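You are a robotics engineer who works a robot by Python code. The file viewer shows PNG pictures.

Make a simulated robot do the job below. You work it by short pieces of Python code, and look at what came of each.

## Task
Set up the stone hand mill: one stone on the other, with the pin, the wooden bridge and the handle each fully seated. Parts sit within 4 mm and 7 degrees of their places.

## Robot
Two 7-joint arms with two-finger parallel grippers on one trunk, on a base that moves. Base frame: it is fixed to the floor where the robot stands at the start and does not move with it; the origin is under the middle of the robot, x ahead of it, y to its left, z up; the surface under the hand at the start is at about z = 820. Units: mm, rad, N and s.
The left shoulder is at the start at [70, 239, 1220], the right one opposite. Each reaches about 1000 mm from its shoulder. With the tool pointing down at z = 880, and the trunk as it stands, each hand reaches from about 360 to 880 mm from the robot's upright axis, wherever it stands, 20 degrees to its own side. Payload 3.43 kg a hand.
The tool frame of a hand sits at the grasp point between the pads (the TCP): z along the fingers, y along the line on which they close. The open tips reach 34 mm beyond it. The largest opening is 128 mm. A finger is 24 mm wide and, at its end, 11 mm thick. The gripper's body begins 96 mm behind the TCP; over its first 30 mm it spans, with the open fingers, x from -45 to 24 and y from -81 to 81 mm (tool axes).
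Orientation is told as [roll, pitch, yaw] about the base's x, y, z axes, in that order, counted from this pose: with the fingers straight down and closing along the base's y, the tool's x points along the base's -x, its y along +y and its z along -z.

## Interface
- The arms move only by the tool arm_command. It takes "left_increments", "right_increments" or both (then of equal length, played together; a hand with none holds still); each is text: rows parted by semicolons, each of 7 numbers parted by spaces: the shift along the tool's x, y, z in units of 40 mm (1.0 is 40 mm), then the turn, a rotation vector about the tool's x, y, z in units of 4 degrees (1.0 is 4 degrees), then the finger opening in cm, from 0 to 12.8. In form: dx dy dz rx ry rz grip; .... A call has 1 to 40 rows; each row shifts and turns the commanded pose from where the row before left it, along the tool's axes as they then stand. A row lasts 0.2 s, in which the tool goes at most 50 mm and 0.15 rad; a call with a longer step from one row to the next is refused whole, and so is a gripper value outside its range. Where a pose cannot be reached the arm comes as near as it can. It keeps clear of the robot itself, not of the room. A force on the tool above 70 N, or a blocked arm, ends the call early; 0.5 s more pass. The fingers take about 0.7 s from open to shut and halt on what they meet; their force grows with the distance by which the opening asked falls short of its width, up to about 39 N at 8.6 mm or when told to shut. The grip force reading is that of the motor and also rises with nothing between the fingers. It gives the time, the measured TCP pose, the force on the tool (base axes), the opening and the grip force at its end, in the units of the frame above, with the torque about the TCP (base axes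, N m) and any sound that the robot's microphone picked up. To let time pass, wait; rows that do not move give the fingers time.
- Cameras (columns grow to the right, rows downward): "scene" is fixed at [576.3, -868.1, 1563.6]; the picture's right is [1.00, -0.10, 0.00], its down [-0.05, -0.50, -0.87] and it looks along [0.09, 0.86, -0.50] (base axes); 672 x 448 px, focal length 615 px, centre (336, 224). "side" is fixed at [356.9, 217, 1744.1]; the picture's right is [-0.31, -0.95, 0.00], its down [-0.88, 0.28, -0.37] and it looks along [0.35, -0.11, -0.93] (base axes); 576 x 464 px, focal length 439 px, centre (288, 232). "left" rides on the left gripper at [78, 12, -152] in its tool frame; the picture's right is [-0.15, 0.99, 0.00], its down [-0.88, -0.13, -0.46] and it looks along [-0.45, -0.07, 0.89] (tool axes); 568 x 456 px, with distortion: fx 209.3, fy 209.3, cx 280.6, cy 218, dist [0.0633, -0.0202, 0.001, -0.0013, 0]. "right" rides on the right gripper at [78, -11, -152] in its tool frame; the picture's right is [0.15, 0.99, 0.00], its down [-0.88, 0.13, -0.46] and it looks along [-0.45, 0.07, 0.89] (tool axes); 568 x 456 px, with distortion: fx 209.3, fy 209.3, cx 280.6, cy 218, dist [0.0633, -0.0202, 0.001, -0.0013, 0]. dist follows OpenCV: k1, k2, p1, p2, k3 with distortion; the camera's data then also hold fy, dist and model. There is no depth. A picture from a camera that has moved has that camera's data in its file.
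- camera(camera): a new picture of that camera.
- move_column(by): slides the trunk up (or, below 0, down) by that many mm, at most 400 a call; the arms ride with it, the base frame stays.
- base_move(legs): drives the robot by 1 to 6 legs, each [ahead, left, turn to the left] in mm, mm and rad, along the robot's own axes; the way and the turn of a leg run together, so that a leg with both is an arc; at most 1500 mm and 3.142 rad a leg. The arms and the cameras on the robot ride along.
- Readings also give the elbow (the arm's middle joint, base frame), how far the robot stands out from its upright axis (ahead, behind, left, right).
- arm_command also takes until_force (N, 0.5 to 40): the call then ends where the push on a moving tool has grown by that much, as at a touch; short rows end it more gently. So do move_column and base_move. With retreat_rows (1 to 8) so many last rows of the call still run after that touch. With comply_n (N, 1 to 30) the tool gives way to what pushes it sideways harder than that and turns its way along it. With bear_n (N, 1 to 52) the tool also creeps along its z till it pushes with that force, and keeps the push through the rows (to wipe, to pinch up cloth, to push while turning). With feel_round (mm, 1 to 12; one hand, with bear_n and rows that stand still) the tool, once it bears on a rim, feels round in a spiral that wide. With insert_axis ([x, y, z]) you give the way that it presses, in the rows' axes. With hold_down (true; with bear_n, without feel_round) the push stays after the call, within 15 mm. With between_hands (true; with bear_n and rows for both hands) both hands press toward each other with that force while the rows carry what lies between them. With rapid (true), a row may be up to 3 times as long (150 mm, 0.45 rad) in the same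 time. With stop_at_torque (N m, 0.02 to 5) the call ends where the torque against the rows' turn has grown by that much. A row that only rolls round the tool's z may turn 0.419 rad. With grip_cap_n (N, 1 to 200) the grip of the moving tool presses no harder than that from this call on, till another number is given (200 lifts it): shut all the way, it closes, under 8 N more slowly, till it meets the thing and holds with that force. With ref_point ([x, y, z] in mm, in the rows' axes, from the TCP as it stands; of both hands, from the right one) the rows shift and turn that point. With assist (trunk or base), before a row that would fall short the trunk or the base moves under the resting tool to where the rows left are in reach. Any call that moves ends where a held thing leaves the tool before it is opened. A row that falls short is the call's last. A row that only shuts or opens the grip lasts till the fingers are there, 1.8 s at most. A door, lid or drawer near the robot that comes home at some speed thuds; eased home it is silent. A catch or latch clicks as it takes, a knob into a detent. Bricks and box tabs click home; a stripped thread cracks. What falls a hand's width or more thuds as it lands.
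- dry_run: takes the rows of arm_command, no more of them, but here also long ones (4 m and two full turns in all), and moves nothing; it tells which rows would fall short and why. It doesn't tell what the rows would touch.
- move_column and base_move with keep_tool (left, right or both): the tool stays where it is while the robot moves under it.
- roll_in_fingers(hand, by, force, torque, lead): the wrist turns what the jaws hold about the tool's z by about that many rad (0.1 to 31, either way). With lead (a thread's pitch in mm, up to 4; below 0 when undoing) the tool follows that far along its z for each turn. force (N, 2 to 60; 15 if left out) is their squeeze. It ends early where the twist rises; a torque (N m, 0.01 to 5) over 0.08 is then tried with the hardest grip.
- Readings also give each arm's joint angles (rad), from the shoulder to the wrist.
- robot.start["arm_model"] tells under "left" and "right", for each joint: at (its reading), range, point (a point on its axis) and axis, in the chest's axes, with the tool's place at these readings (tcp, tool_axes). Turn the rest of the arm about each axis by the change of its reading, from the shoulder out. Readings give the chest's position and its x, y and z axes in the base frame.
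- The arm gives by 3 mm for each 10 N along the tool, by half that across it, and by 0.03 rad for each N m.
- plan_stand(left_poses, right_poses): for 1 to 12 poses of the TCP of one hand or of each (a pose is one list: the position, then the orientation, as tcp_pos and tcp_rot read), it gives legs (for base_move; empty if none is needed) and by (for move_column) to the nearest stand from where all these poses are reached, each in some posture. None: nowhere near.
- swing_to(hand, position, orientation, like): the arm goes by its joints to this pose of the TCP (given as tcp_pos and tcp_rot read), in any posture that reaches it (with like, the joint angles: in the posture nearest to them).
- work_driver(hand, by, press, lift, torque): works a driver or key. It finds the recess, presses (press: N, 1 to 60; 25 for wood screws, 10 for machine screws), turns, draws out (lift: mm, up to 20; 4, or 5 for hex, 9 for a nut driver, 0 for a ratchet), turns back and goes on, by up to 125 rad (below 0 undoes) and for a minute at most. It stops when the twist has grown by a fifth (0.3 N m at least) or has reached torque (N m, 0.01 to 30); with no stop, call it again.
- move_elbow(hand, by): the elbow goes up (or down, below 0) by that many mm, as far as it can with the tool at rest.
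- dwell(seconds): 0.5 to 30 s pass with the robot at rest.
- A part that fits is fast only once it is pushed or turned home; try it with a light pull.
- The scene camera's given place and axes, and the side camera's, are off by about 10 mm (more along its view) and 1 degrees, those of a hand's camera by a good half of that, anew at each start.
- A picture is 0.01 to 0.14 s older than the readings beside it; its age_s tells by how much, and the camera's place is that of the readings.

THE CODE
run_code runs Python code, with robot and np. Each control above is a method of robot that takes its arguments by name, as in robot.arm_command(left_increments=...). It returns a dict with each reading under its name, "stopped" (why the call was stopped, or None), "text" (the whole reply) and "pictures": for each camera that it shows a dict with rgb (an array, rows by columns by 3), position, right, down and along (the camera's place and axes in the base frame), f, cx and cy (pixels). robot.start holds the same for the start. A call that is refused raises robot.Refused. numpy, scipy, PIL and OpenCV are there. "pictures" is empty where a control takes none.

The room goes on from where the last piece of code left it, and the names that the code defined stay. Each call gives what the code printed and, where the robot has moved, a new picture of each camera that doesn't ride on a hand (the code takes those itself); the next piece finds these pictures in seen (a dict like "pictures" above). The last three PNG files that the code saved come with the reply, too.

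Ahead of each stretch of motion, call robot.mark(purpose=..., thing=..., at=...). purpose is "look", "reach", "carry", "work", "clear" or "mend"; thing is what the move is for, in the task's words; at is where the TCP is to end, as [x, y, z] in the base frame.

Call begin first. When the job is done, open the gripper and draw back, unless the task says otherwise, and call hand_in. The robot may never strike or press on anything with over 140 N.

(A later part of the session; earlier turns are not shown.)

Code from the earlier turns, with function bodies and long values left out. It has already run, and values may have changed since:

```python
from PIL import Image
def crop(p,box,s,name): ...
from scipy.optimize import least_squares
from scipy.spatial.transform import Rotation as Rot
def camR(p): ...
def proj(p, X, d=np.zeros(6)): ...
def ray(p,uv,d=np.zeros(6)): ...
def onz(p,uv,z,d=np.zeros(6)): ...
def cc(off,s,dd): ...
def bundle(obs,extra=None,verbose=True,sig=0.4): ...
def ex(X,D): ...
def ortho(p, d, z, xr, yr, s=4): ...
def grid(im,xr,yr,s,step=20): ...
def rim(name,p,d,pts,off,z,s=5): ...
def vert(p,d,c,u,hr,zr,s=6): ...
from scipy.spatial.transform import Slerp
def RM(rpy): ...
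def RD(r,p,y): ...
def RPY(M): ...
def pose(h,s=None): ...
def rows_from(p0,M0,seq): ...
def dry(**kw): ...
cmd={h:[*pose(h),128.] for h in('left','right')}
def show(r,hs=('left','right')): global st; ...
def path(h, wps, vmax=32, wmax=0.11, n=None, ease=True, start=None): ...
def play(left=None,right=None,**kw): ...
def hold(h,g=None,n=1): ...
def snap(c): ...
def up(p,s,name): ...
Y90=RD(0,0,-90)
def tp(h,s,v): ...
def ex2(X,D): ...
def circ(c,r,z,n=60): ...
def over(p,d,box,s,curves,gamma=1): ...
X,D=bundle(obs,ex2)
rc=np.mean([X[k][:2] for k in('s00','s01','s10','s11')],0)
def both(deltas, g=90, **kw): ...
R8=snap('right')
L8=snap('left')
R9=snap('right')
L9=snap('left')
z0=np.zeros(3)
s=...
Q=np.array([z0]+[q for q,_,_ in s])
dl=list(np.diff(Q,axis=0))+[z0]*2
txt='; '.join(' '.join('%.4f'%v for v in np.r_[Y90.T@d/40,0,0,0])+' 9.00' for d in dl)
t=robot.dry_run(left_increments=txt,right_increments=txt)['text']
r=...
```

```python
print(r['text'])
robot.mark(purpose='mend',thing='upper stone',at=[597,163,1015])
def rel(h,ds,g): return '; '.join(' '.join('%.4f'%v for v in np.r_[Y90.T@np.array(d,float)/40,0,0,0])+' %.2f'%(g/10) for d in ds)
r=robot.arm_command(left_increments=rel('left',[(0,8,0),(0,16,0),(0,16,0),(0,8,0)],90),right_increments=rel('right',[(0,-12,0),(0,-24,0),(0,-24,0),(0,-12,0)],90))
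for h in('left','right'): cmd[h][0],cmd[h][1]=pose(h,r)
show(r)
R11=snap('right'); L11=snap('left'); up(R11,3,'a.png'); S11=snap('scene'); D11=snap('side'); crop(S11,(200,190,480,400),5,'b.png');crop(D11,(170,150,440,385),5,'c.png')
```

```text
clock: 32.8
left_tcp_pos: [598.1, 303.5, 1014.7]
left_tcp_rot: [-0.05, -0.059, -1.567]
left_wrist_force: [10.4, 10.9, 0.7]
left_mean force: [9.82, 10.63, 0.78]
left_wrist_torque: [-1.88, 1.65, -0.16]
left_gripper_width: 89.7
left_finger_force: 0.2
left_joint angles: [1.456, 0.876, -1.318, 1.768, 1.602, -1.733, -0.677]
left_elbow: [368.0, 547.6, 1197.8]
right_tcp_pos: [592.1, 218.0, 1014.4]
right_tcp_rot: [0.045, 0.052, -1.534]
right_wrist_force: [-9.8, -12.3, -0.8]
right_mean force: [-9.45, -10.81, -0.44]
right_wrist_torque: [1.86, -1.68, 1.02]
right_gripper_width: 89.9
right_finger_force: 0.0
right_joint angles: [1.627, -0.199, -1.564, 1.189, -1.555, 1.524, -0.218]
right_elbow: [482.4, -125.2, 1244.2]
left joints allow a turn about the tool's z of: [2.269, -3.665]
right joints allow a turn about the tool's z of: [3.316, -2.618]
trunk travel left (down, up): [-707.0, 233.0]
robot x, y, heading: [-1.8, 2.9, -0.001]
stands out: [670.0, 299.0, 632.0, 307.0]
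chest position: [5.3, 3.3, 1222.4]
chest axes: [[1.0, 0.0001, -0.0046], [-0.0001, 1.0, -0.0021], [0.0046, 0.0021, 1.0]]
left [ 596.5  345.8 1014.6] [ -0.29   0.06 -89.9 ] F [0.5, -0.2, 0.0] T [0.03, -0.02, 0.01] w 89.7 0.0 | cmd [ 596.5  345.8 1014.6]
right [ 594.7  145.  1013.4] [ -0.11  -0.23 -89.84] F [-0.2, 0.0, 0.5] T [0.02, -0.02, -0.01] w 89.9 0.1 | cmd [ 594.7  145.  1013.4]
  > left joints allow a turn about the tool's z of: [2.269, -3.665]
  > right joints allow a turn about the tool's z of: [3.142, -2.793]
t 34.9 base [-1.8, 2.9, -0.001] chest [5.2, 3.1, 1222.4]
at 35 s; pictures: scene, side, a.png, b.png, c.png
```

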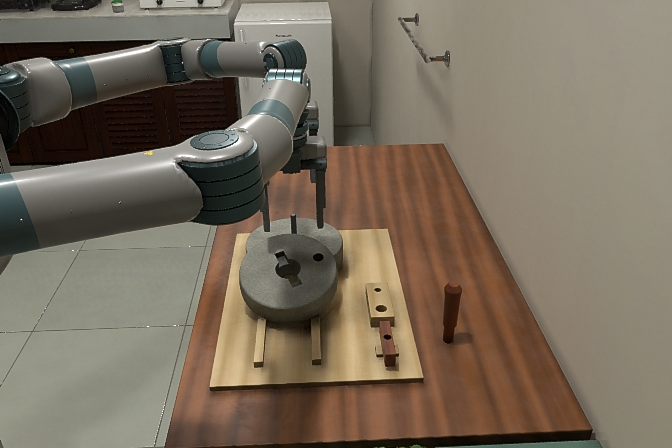

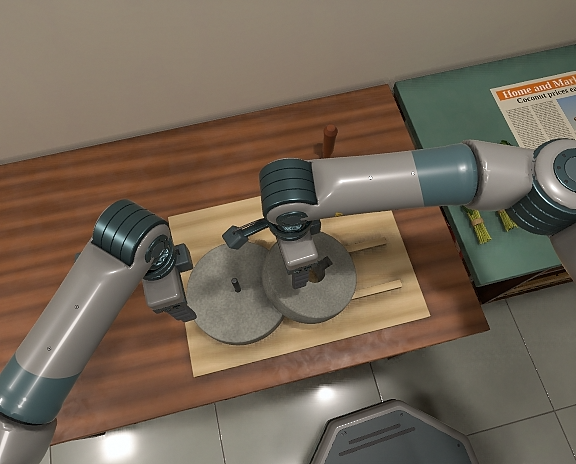

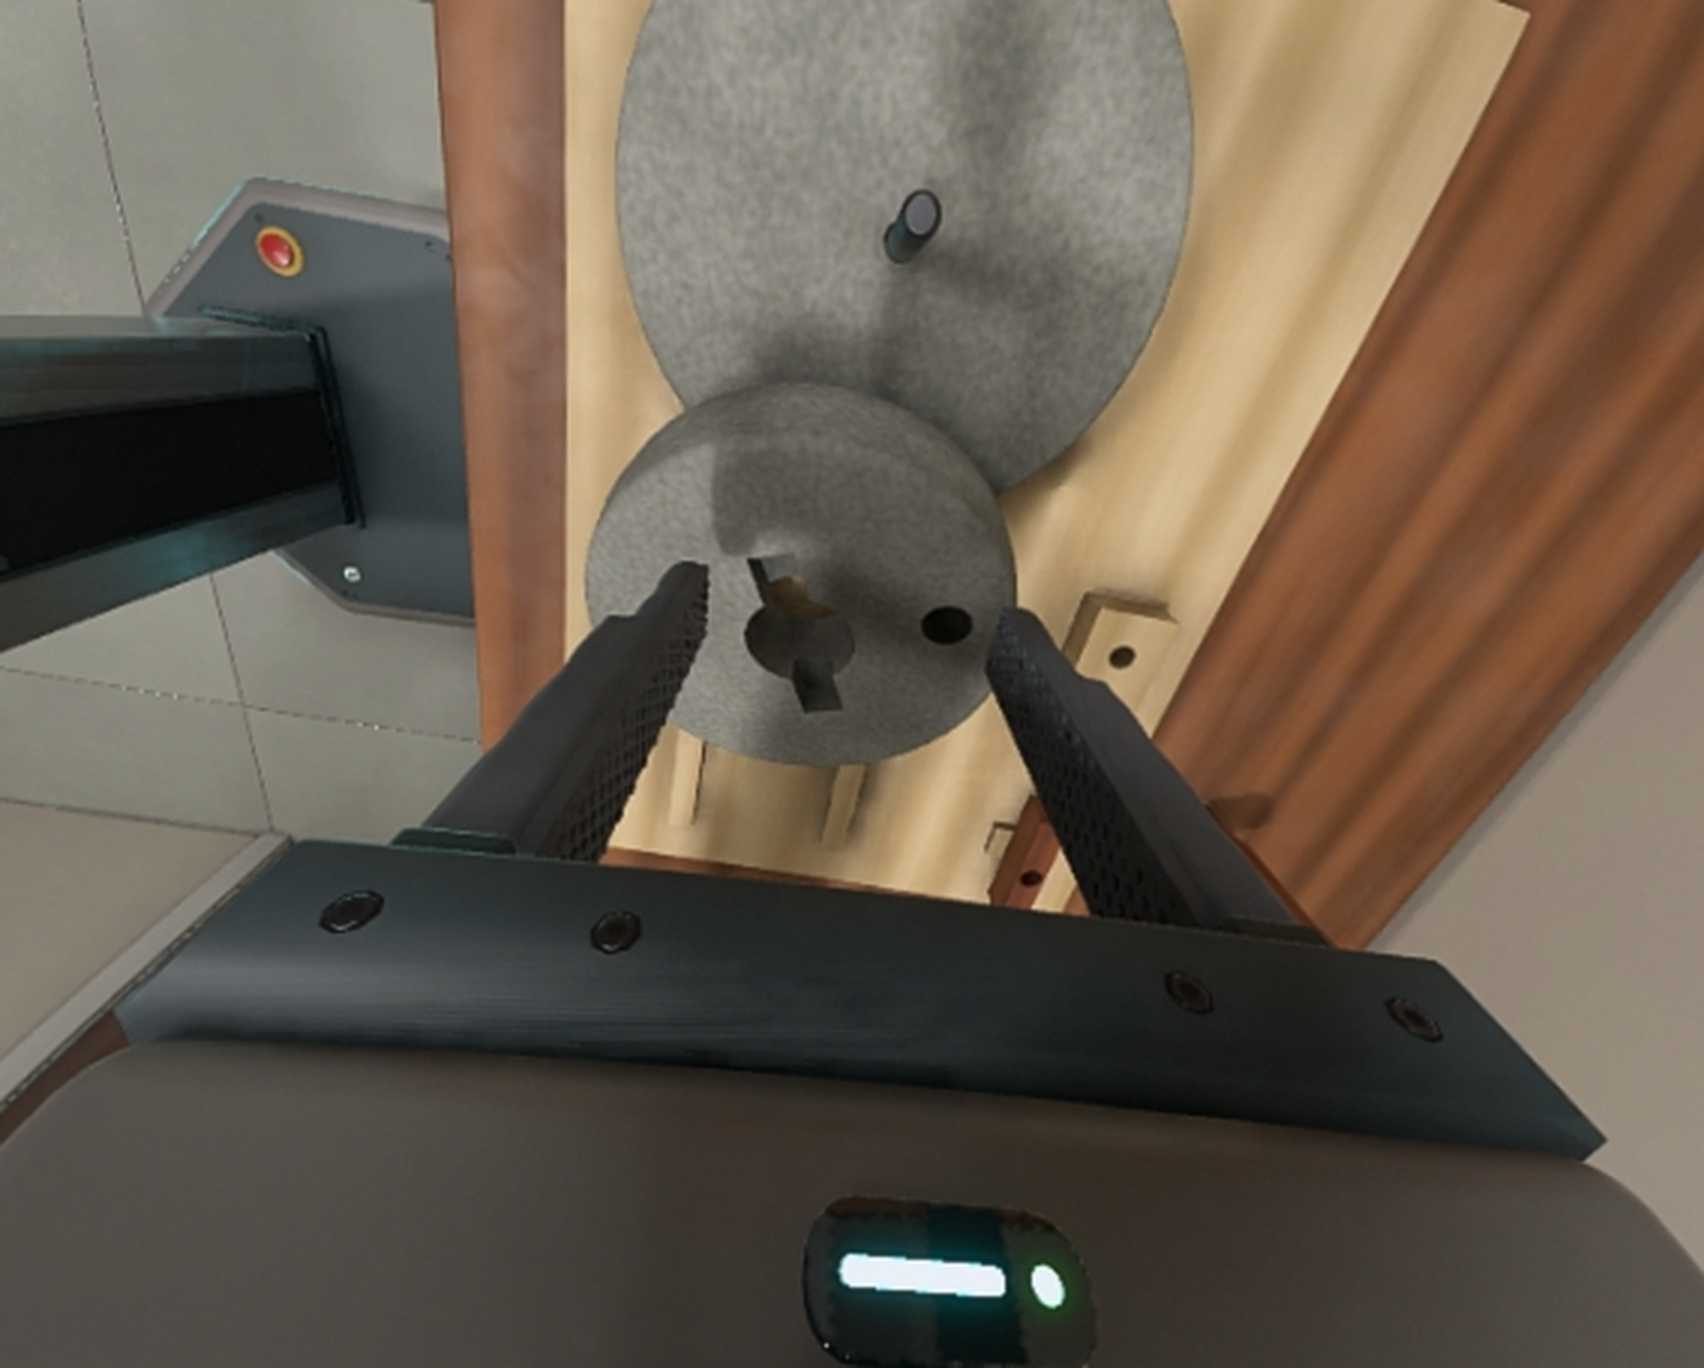

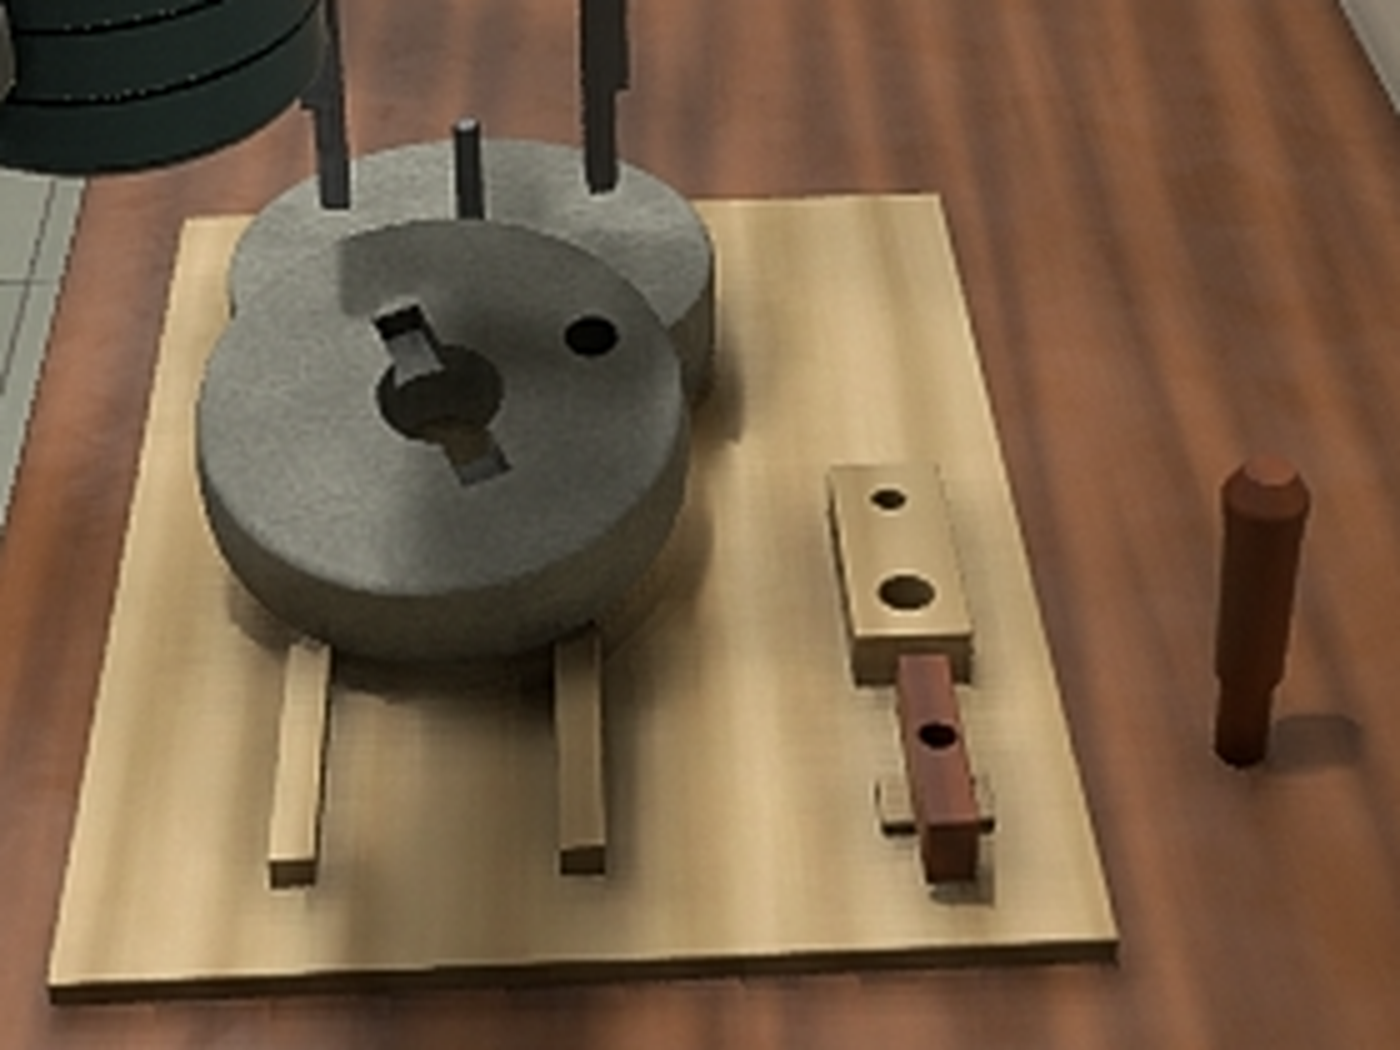

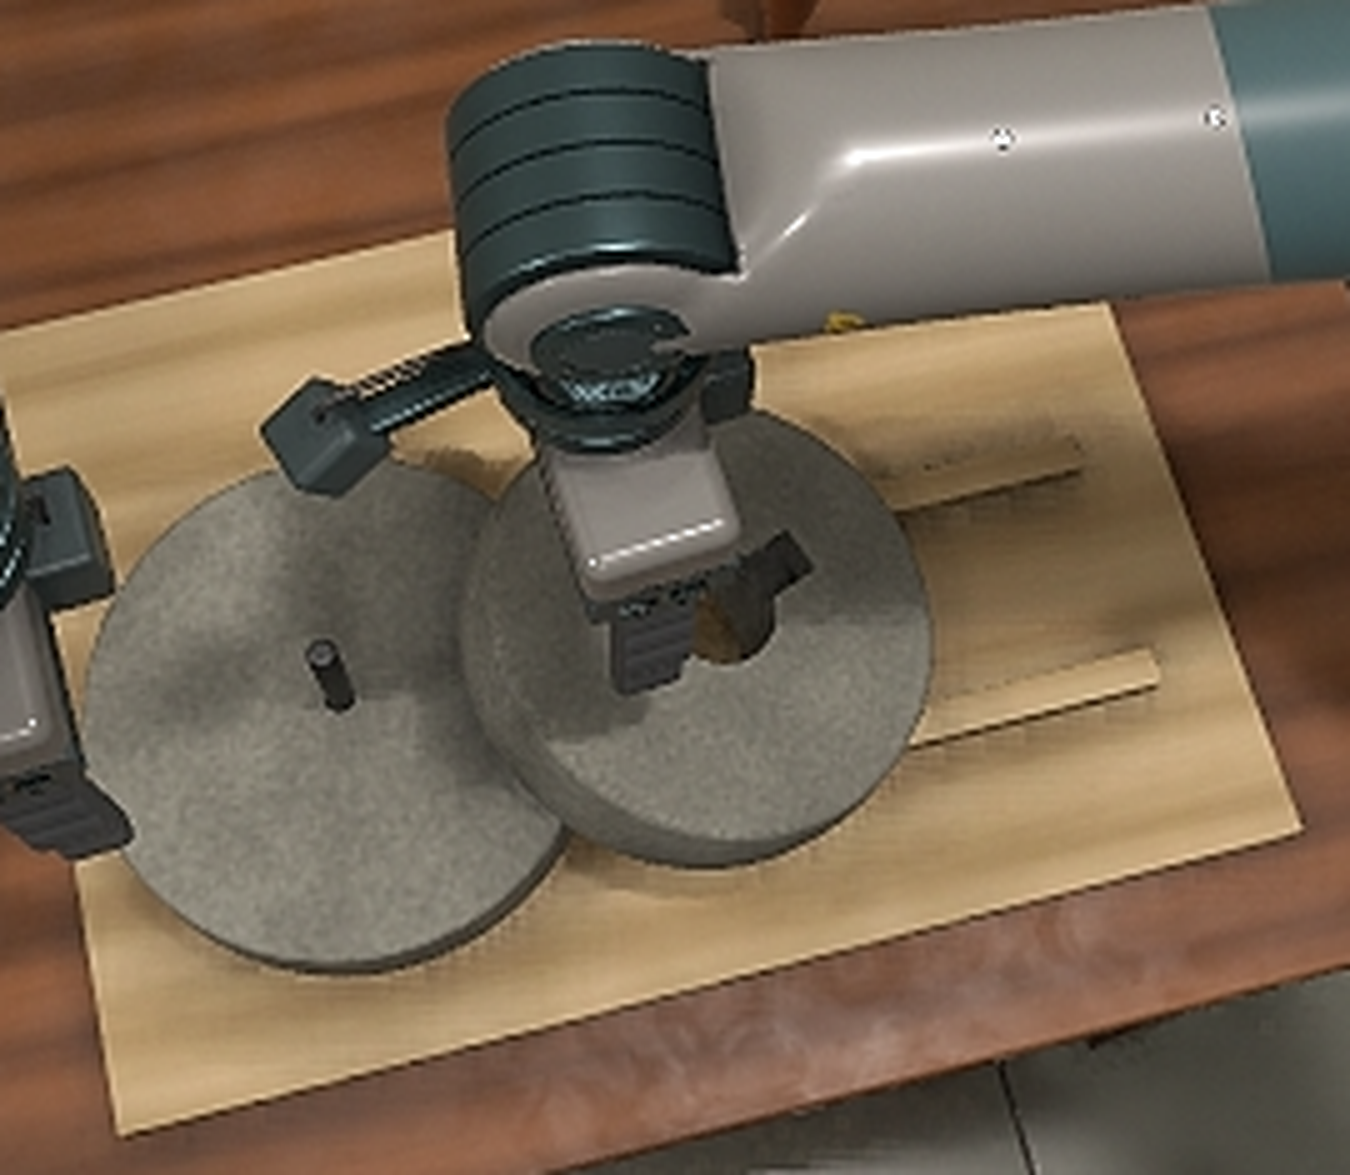

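```python
rc3=np.r_[rc,X['hh'][2]]
loc={k:X[k]-rc3 for k in('s00','s01','s10','s11','hh')}
def fitpose(views,x0):
    def res(x):
        r=[]
        for c,p,o in views:
            ks=list(o); W=Rot.from_rotvec(x[3:]).apply(np.array([loc[k] for k in ks]))+x[:3]
            r.append((proj(p,W,D[c])-np.array([o[k] for k in ks])).ravel())
        return np.concatenate(r)
    s=least_squares(res,x0); print('pose',s.x[:3],np.degrees(s.x[3:]),'res',s.fun.round(1)); return s.x
v11=[('right',R11,cc((0,0),3,dict(s01=(747,558),s11=(794,554),s00=(805,713),s10=(842,710),hh=(947,625)))),
('scene',S11,cc((200,190),5,dict(s01=(372,320),s11=(419,303),s00=(466,487),s10=(511,468),hh=(591,336)))),
('side',D11,cc((170,150),5,dict(s10=(789,531),s00=(814,570))))]
xs=fitpose(v11,np.r_[577,100,910,.3,0,0])
def stone_curves(x):
    T=lambda W:Rot.from_rotvec(x[3:]).apply(W)+x[:3]
    return [T(circ((0,0),91,0)),T(circ((0,0),94,-3)),T(circ((0,0),94,-43)),T(circ((0,0),24,0)),T(np.array([loc[k] for k in('s00','s01','s11','s10','s00')])),T(circ(loc['hh'],10.5,0))]
bedc=X['bed']
Image.fromarray(over(R11,D['right'],(185,40,410,270),6,stone_curves(xs)+[circ(bedc,103.5,bedc[2]-2),circ(bedc,6,bedc[2]),circ(bedc,6,946)],.7)).save('a.png')
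Image.fromarray(over(S11,D['scene'],(225,205,355,335),9,stone_curves(xs),.7)).save('b.png')
Image.fromarray(over(D11,D['side'],(180,220,365,355),7,stone_curves(xs)+[circ(bedc,103.5,bedc[2]-2)],.7)).save('c.png')
```

```text
pose [580.19 103.84 913.54] [17.36 -1.44 -2.18] res [-0.5  0.2 -0.3 -0.6 -0.9 -0.2 -0.4 -0.4 -0.1  0.2  0.6 -0.1  0.2 -0.1  0.1  0.1  0.5  0.3  0.7 -0.1 -0.3 -0.6  0.4 -0.9]
at 35 s; pictures: a.png, b.png, c.png
```

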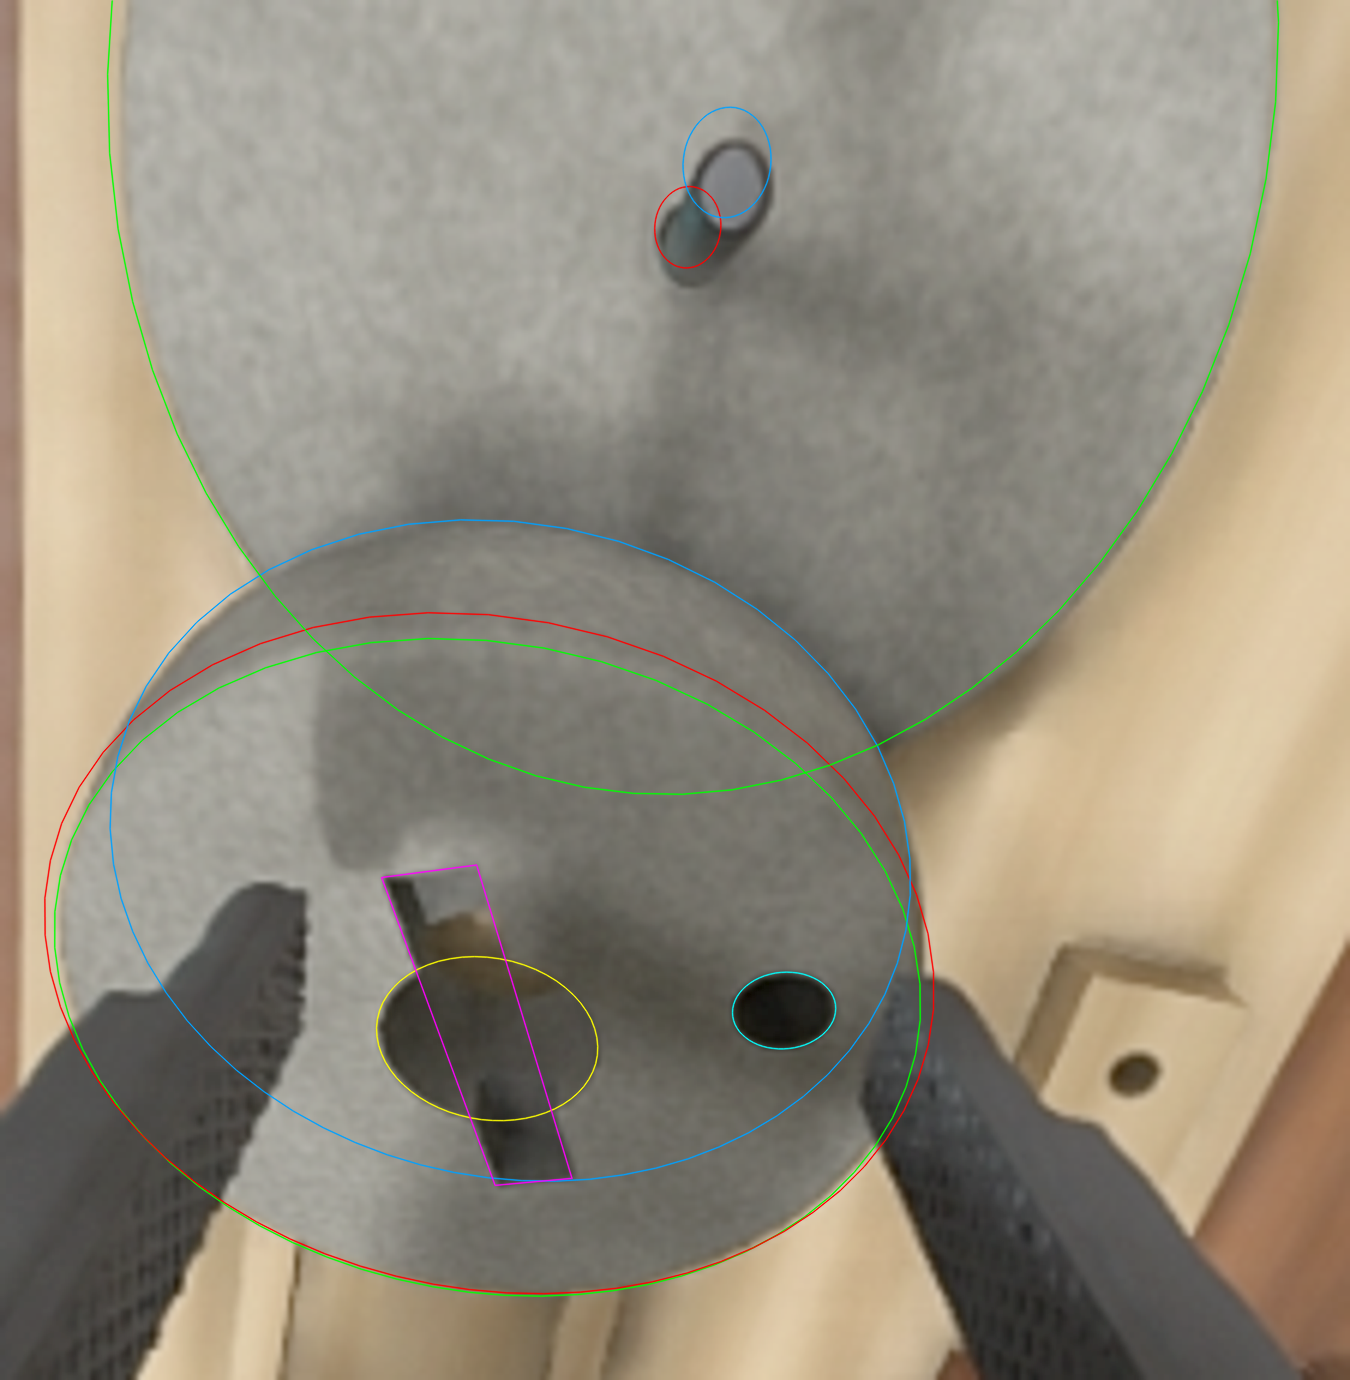

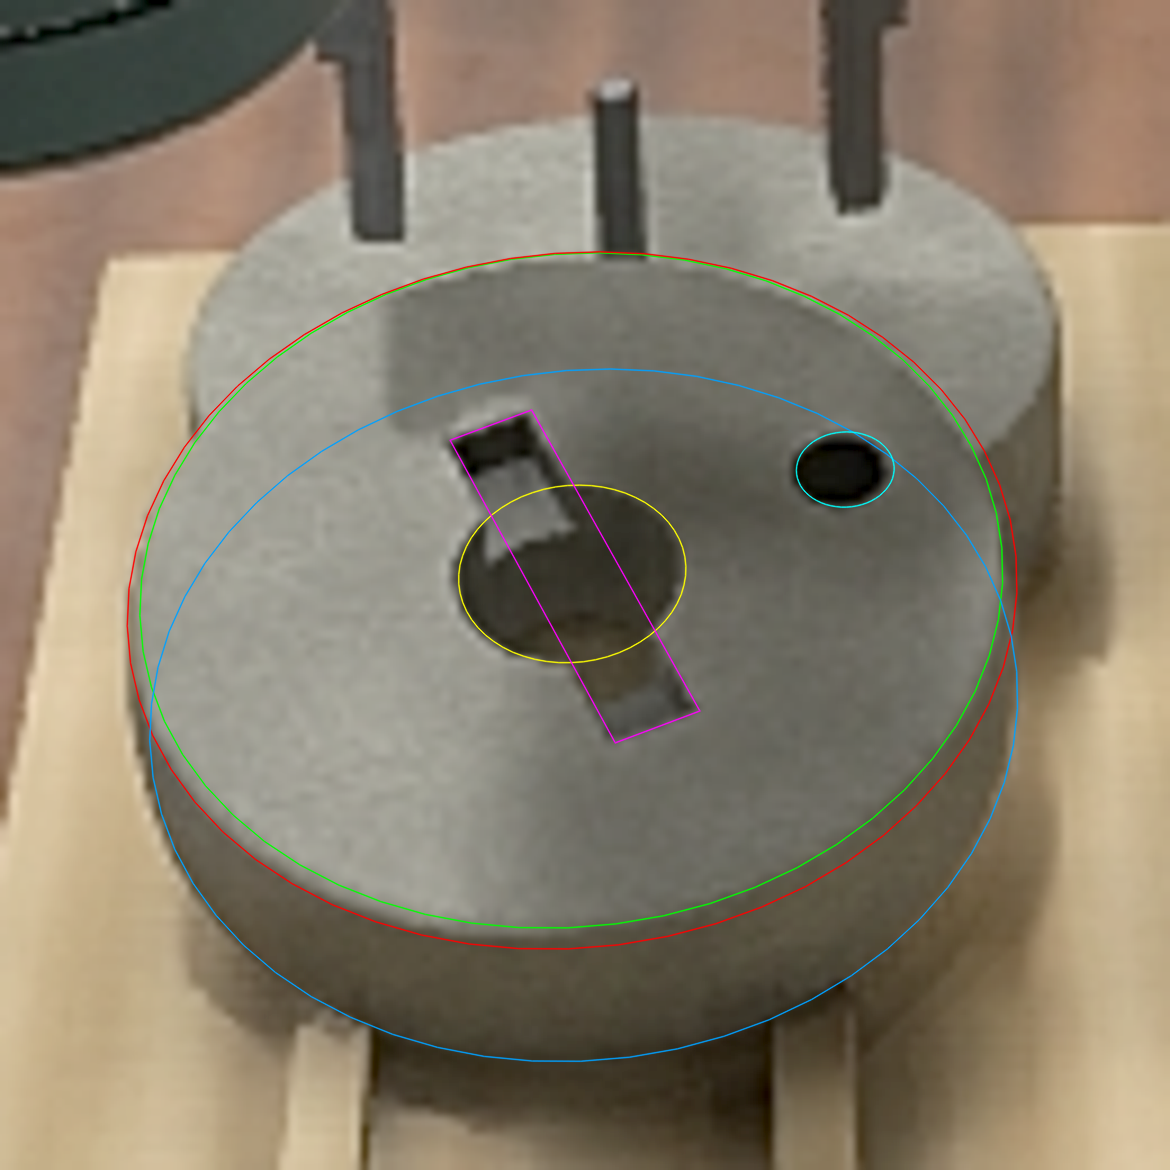

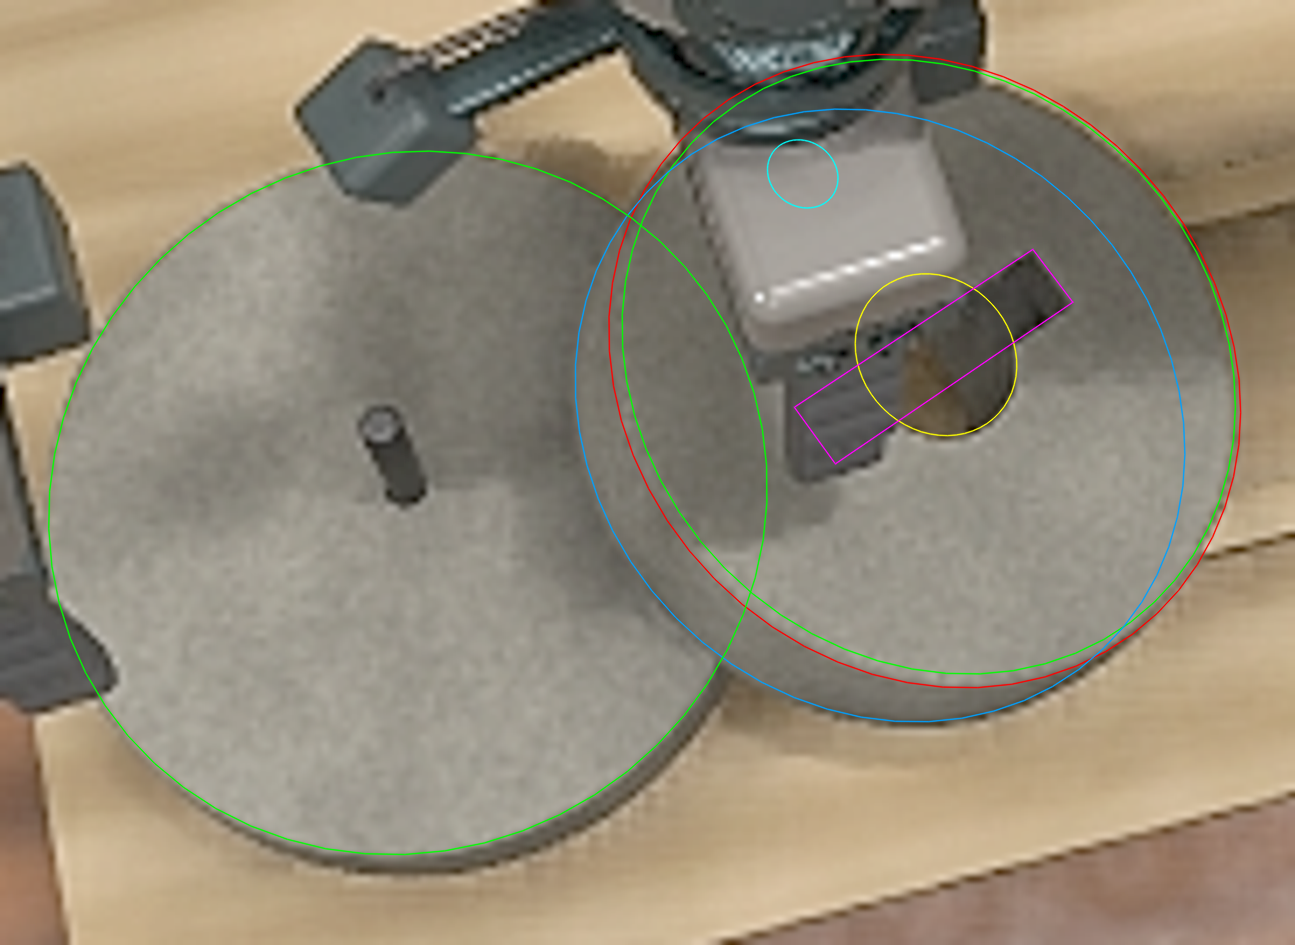

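```python
Rs=Rot.from_rotvec(xs[3:]).as_matrix(); nrm=Rs[:,2]
ax=np.cross([0,0,1],nrm); Rt=Rot.from_rotvec(ax/np.linalg.norm(ax)*np.arccos(nrm[2])).as_matrix()
Mg=Rt@Y90
pg=xs[:3]+Rt@[-57.2,0,-8]; print(pg,np.degrees(RPY(Mg)))
ppre=pg+nrm*62
for h in('left','right'):
    a={h:[(ppre+[0,20,30],Mg,94),(ppre,Mg,94),(pg,Mg,94),(pg+[0,0,25],Mg,0),((525,130,995),Y90,0),((535,257,1010),Y90,0),((535,257,920),Y90,0)]}
    o='right' if h=='left' else 'left'
    a[o]=[(((743,-60,1010) if o=='right' else (600,500,1050)),Y90,60)]*7
    print(h); dry(**a)
```

```text
[523.26 106.49 904.16] [  1.83  17.33 -89.72]
left
every row is in reach
right
every row is in reach
at 35 s; pictures: scene, side
```

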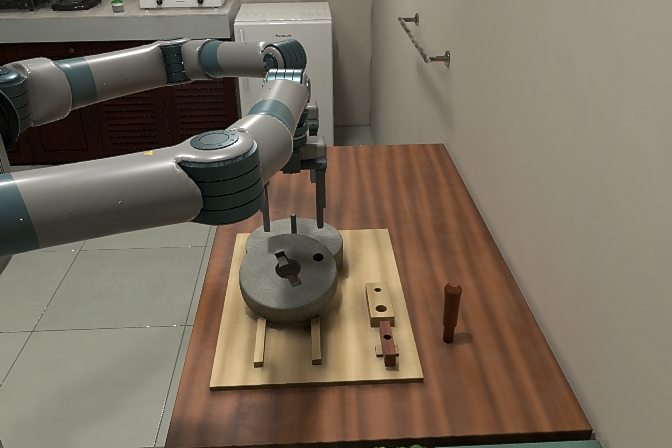

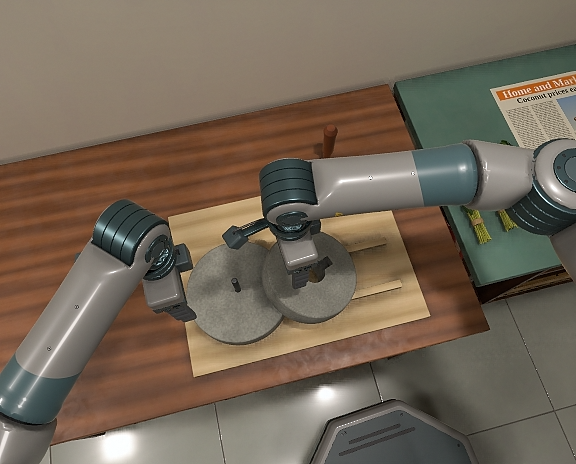

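```python
robot.mark(purpose='mend',thing='upper stone',at=pg.tolist())
Mb=RD(0,0,-93)
sL=path('left',[((545,190,1005),Slerp([0,1],Rot.from_matrix([Y90,Mg]))(.5).as_matrix(),94),(ppre,Mg,94)],vmax=26); n=len(sL)
sR=path('right',[((743,-60,985),Mb,45)],n=n-2)
r=play(left=sL,right=sR)
L12=snap('left'); R12=snap('right'); up(L12,3,'a.png'); S12=snap('scene'); D12=snap('side')
crop(R12,(220,130,400,290),7,'b.png'); print(r['left_joint angles'])
```

```text
left [520.9  88.3 962.8] [  1.89  17.19 -89.84] F [0.1, -0.2, -0.7] T [0.0, 0.03, -0.01] w 93.3 0.1 | cmd [521.37  88.02 963.32]
right [743.3 -59.6 984.2] [  0.06   0.23 -92.93] F [0.6, 0.6, 0.4] T [-0.03, 0.04, 0.04] w 45.0 0.1 | cmd [743. -60. 985.]
  > left joints allow a turn about the tool's z of: [2.967, -2.967]
  > right joints allow a turn about the tool's z of: [3.665, -2.269]
t 38.9 base [-1.8, 2.9, -0.001] chest [6.1, -1.0, 1231.7]
[1.599, 0.344, -1.721, 1.943, 1.517, -1.731, 0.028]
at 39 s; pictures: scene, side, a.png, b.png
```

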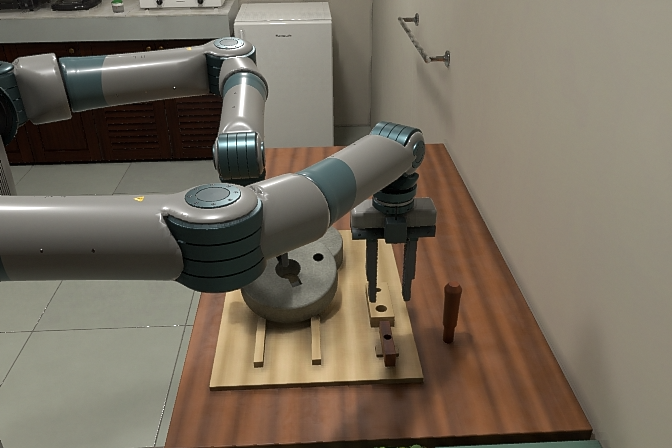

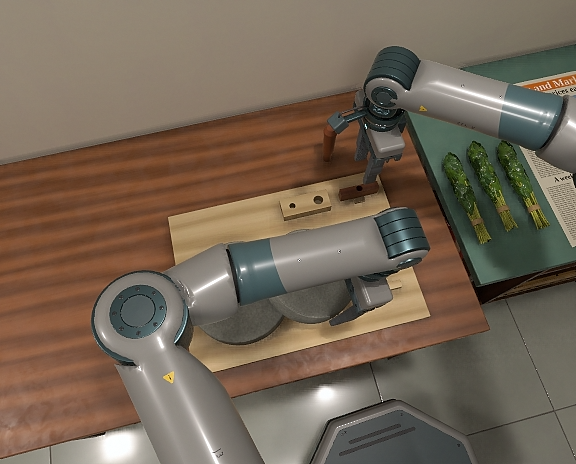

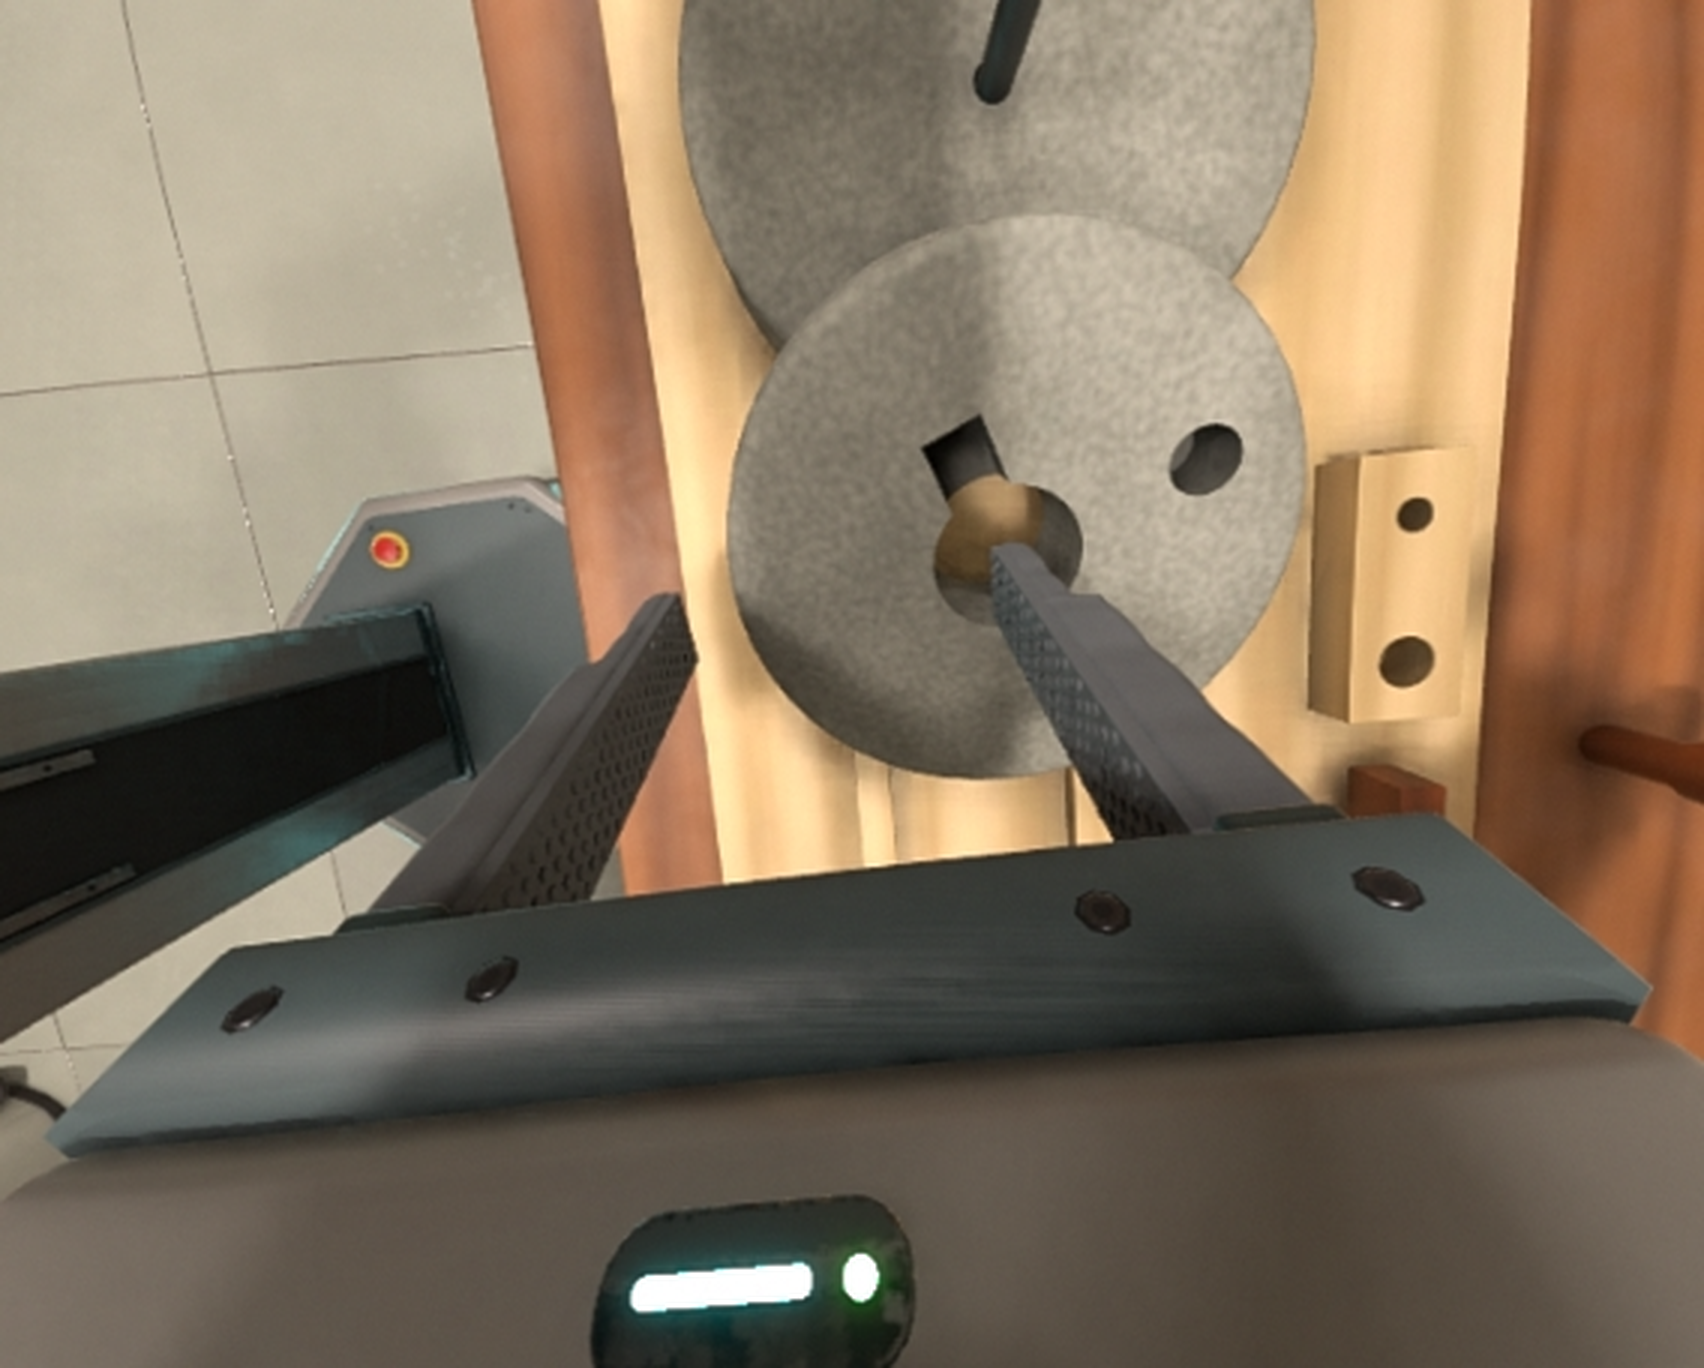

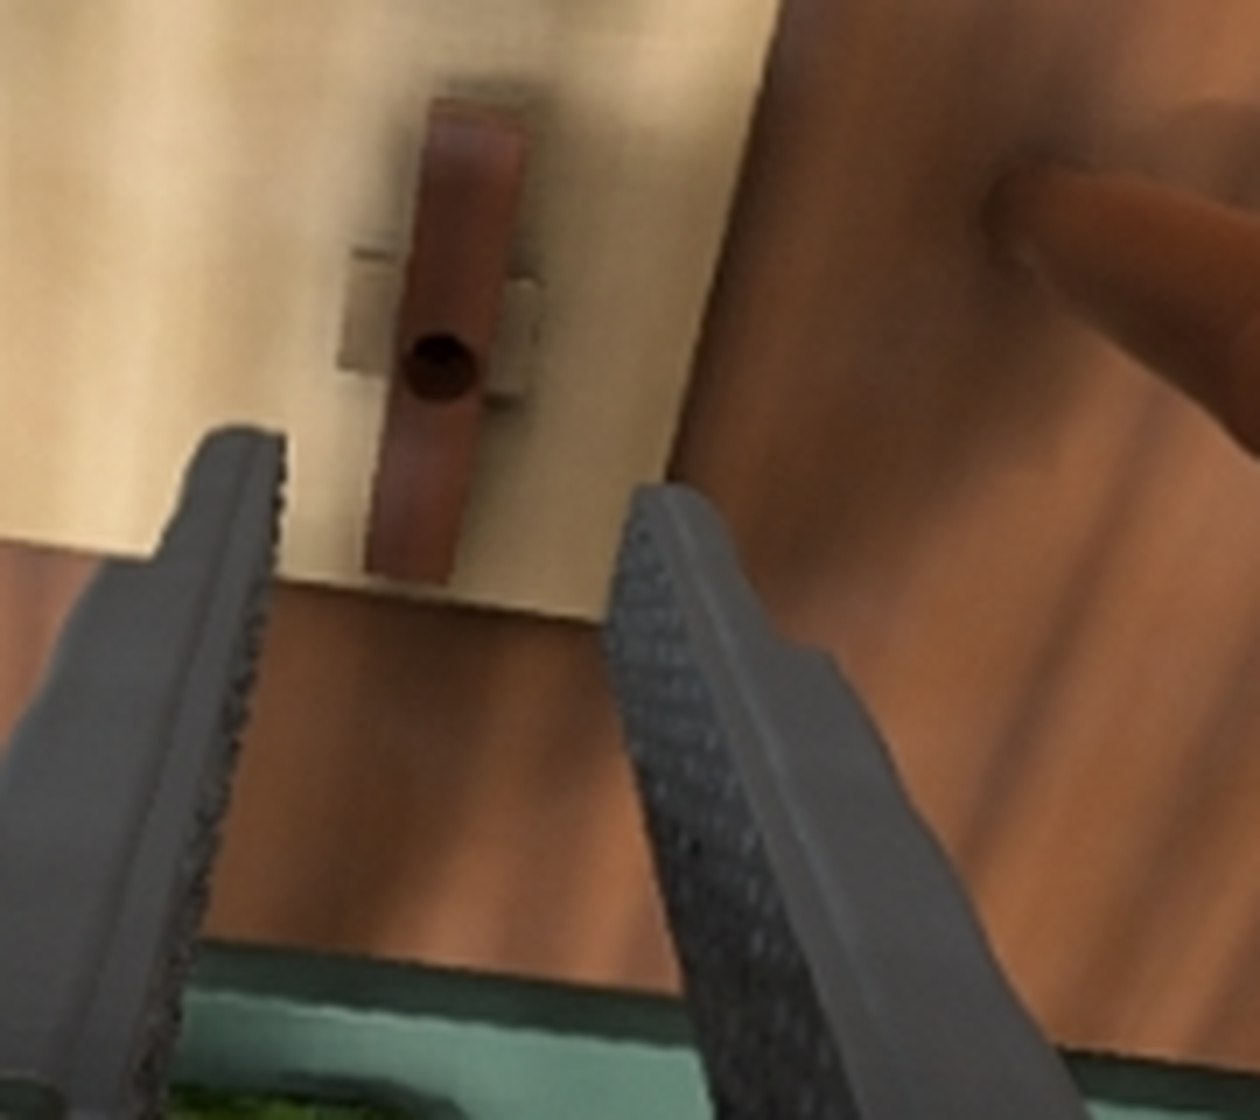

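```python
v12=[('left',L12,cc((0,0),3,dict(s01=(921,448),s11=(980,414),hh=(1206,459))))]
xs2=fitpose(v11+v12*2,xs)
Image.fromarray(over(L12,D['left'],(215,50,460,280),6,stone_curves(xs2),.8)).save('a.png')
p,M=pose('left'); print('eye in tool',M.T@(xs2[:3]-p),'normal',M.T@Rot.from_rotvec(xs2[3:]).as_matrix()[:,2])
```

```text
pose [579.53 103.98 913.19] [16.62 -1.21 -1.67] res [-1.2 -0.2 -1.1 -1.2 -1.1 -0.2 -0.6 -0.5 -0.7 -0.7  0.1  0.2 -0.3  0.3 -0.1 -0.   0.3  0.2  0.2  0.  -0.4 -0.5  0.4 -0.8  0.6  0.1  0.4  0.3  0.5  0.   0.6
  0.1  0.4  0.3  0.5  0. ]
eye in tool [ 0.16 56.93 53.88] normal [ 0.01  0.01 -1.  ]
at 39 s; pictures: a.png
```

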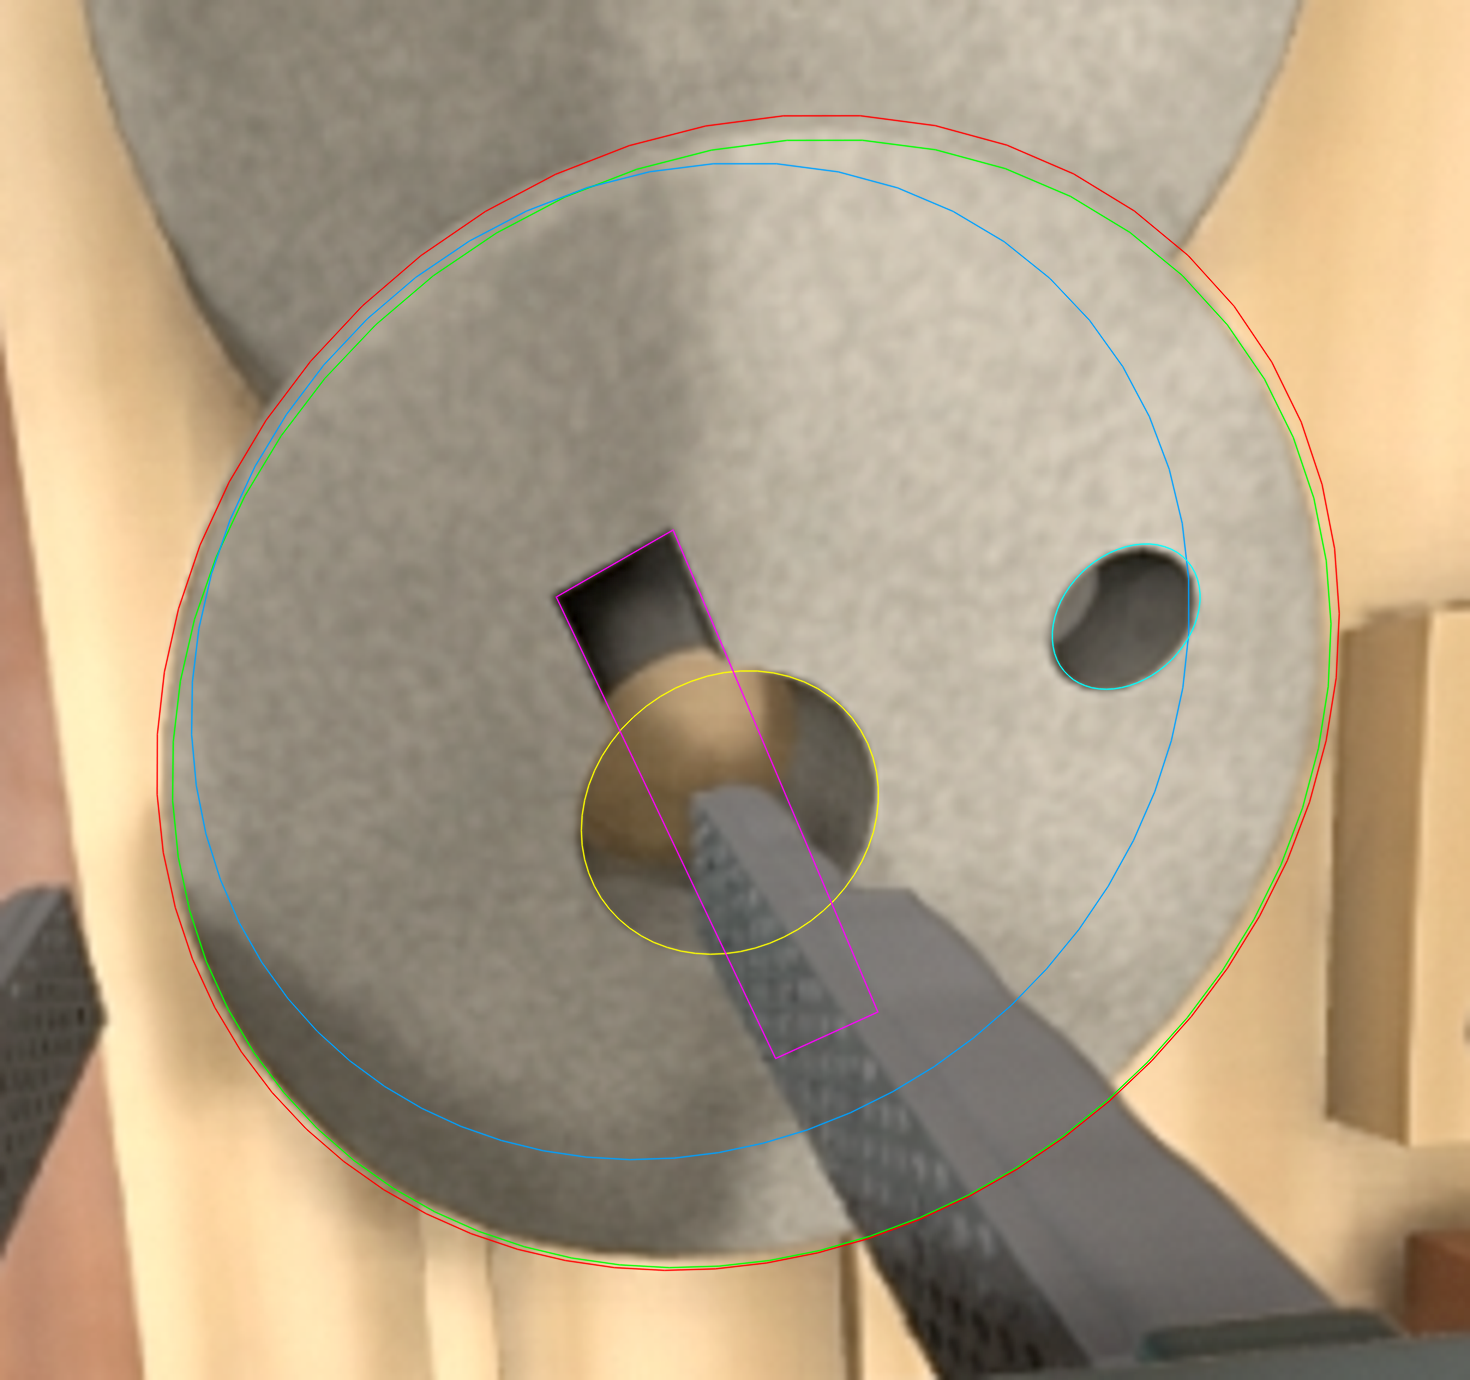

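```python
c=cmd['left'][0]+Mg@[0.2,0,62]
r=play(left=path('left',[(c,Mg,88)],vmax=14)+[(c,Mg,0),(c,Mg,0)])
L13=snap('left'); up(L13,3,'a.png')
```

```text
left [519.8 107.3 902.5] [  1.49  17.19 -90.36] F [-2.9, 1.0, -0.1] T [-0.24, 0.31, -0.28] w 73.4 38.9 | cmd [523.26 106.68 904.22]
  > left joints allow a turn about the tool's z of: [2.967, -2.967]
t 41.4 base [-1.8, 2.9, -0.001] chest [5.7, -1.0, 1231.7]
at 41 s; pictures: scene, side, a.png
```

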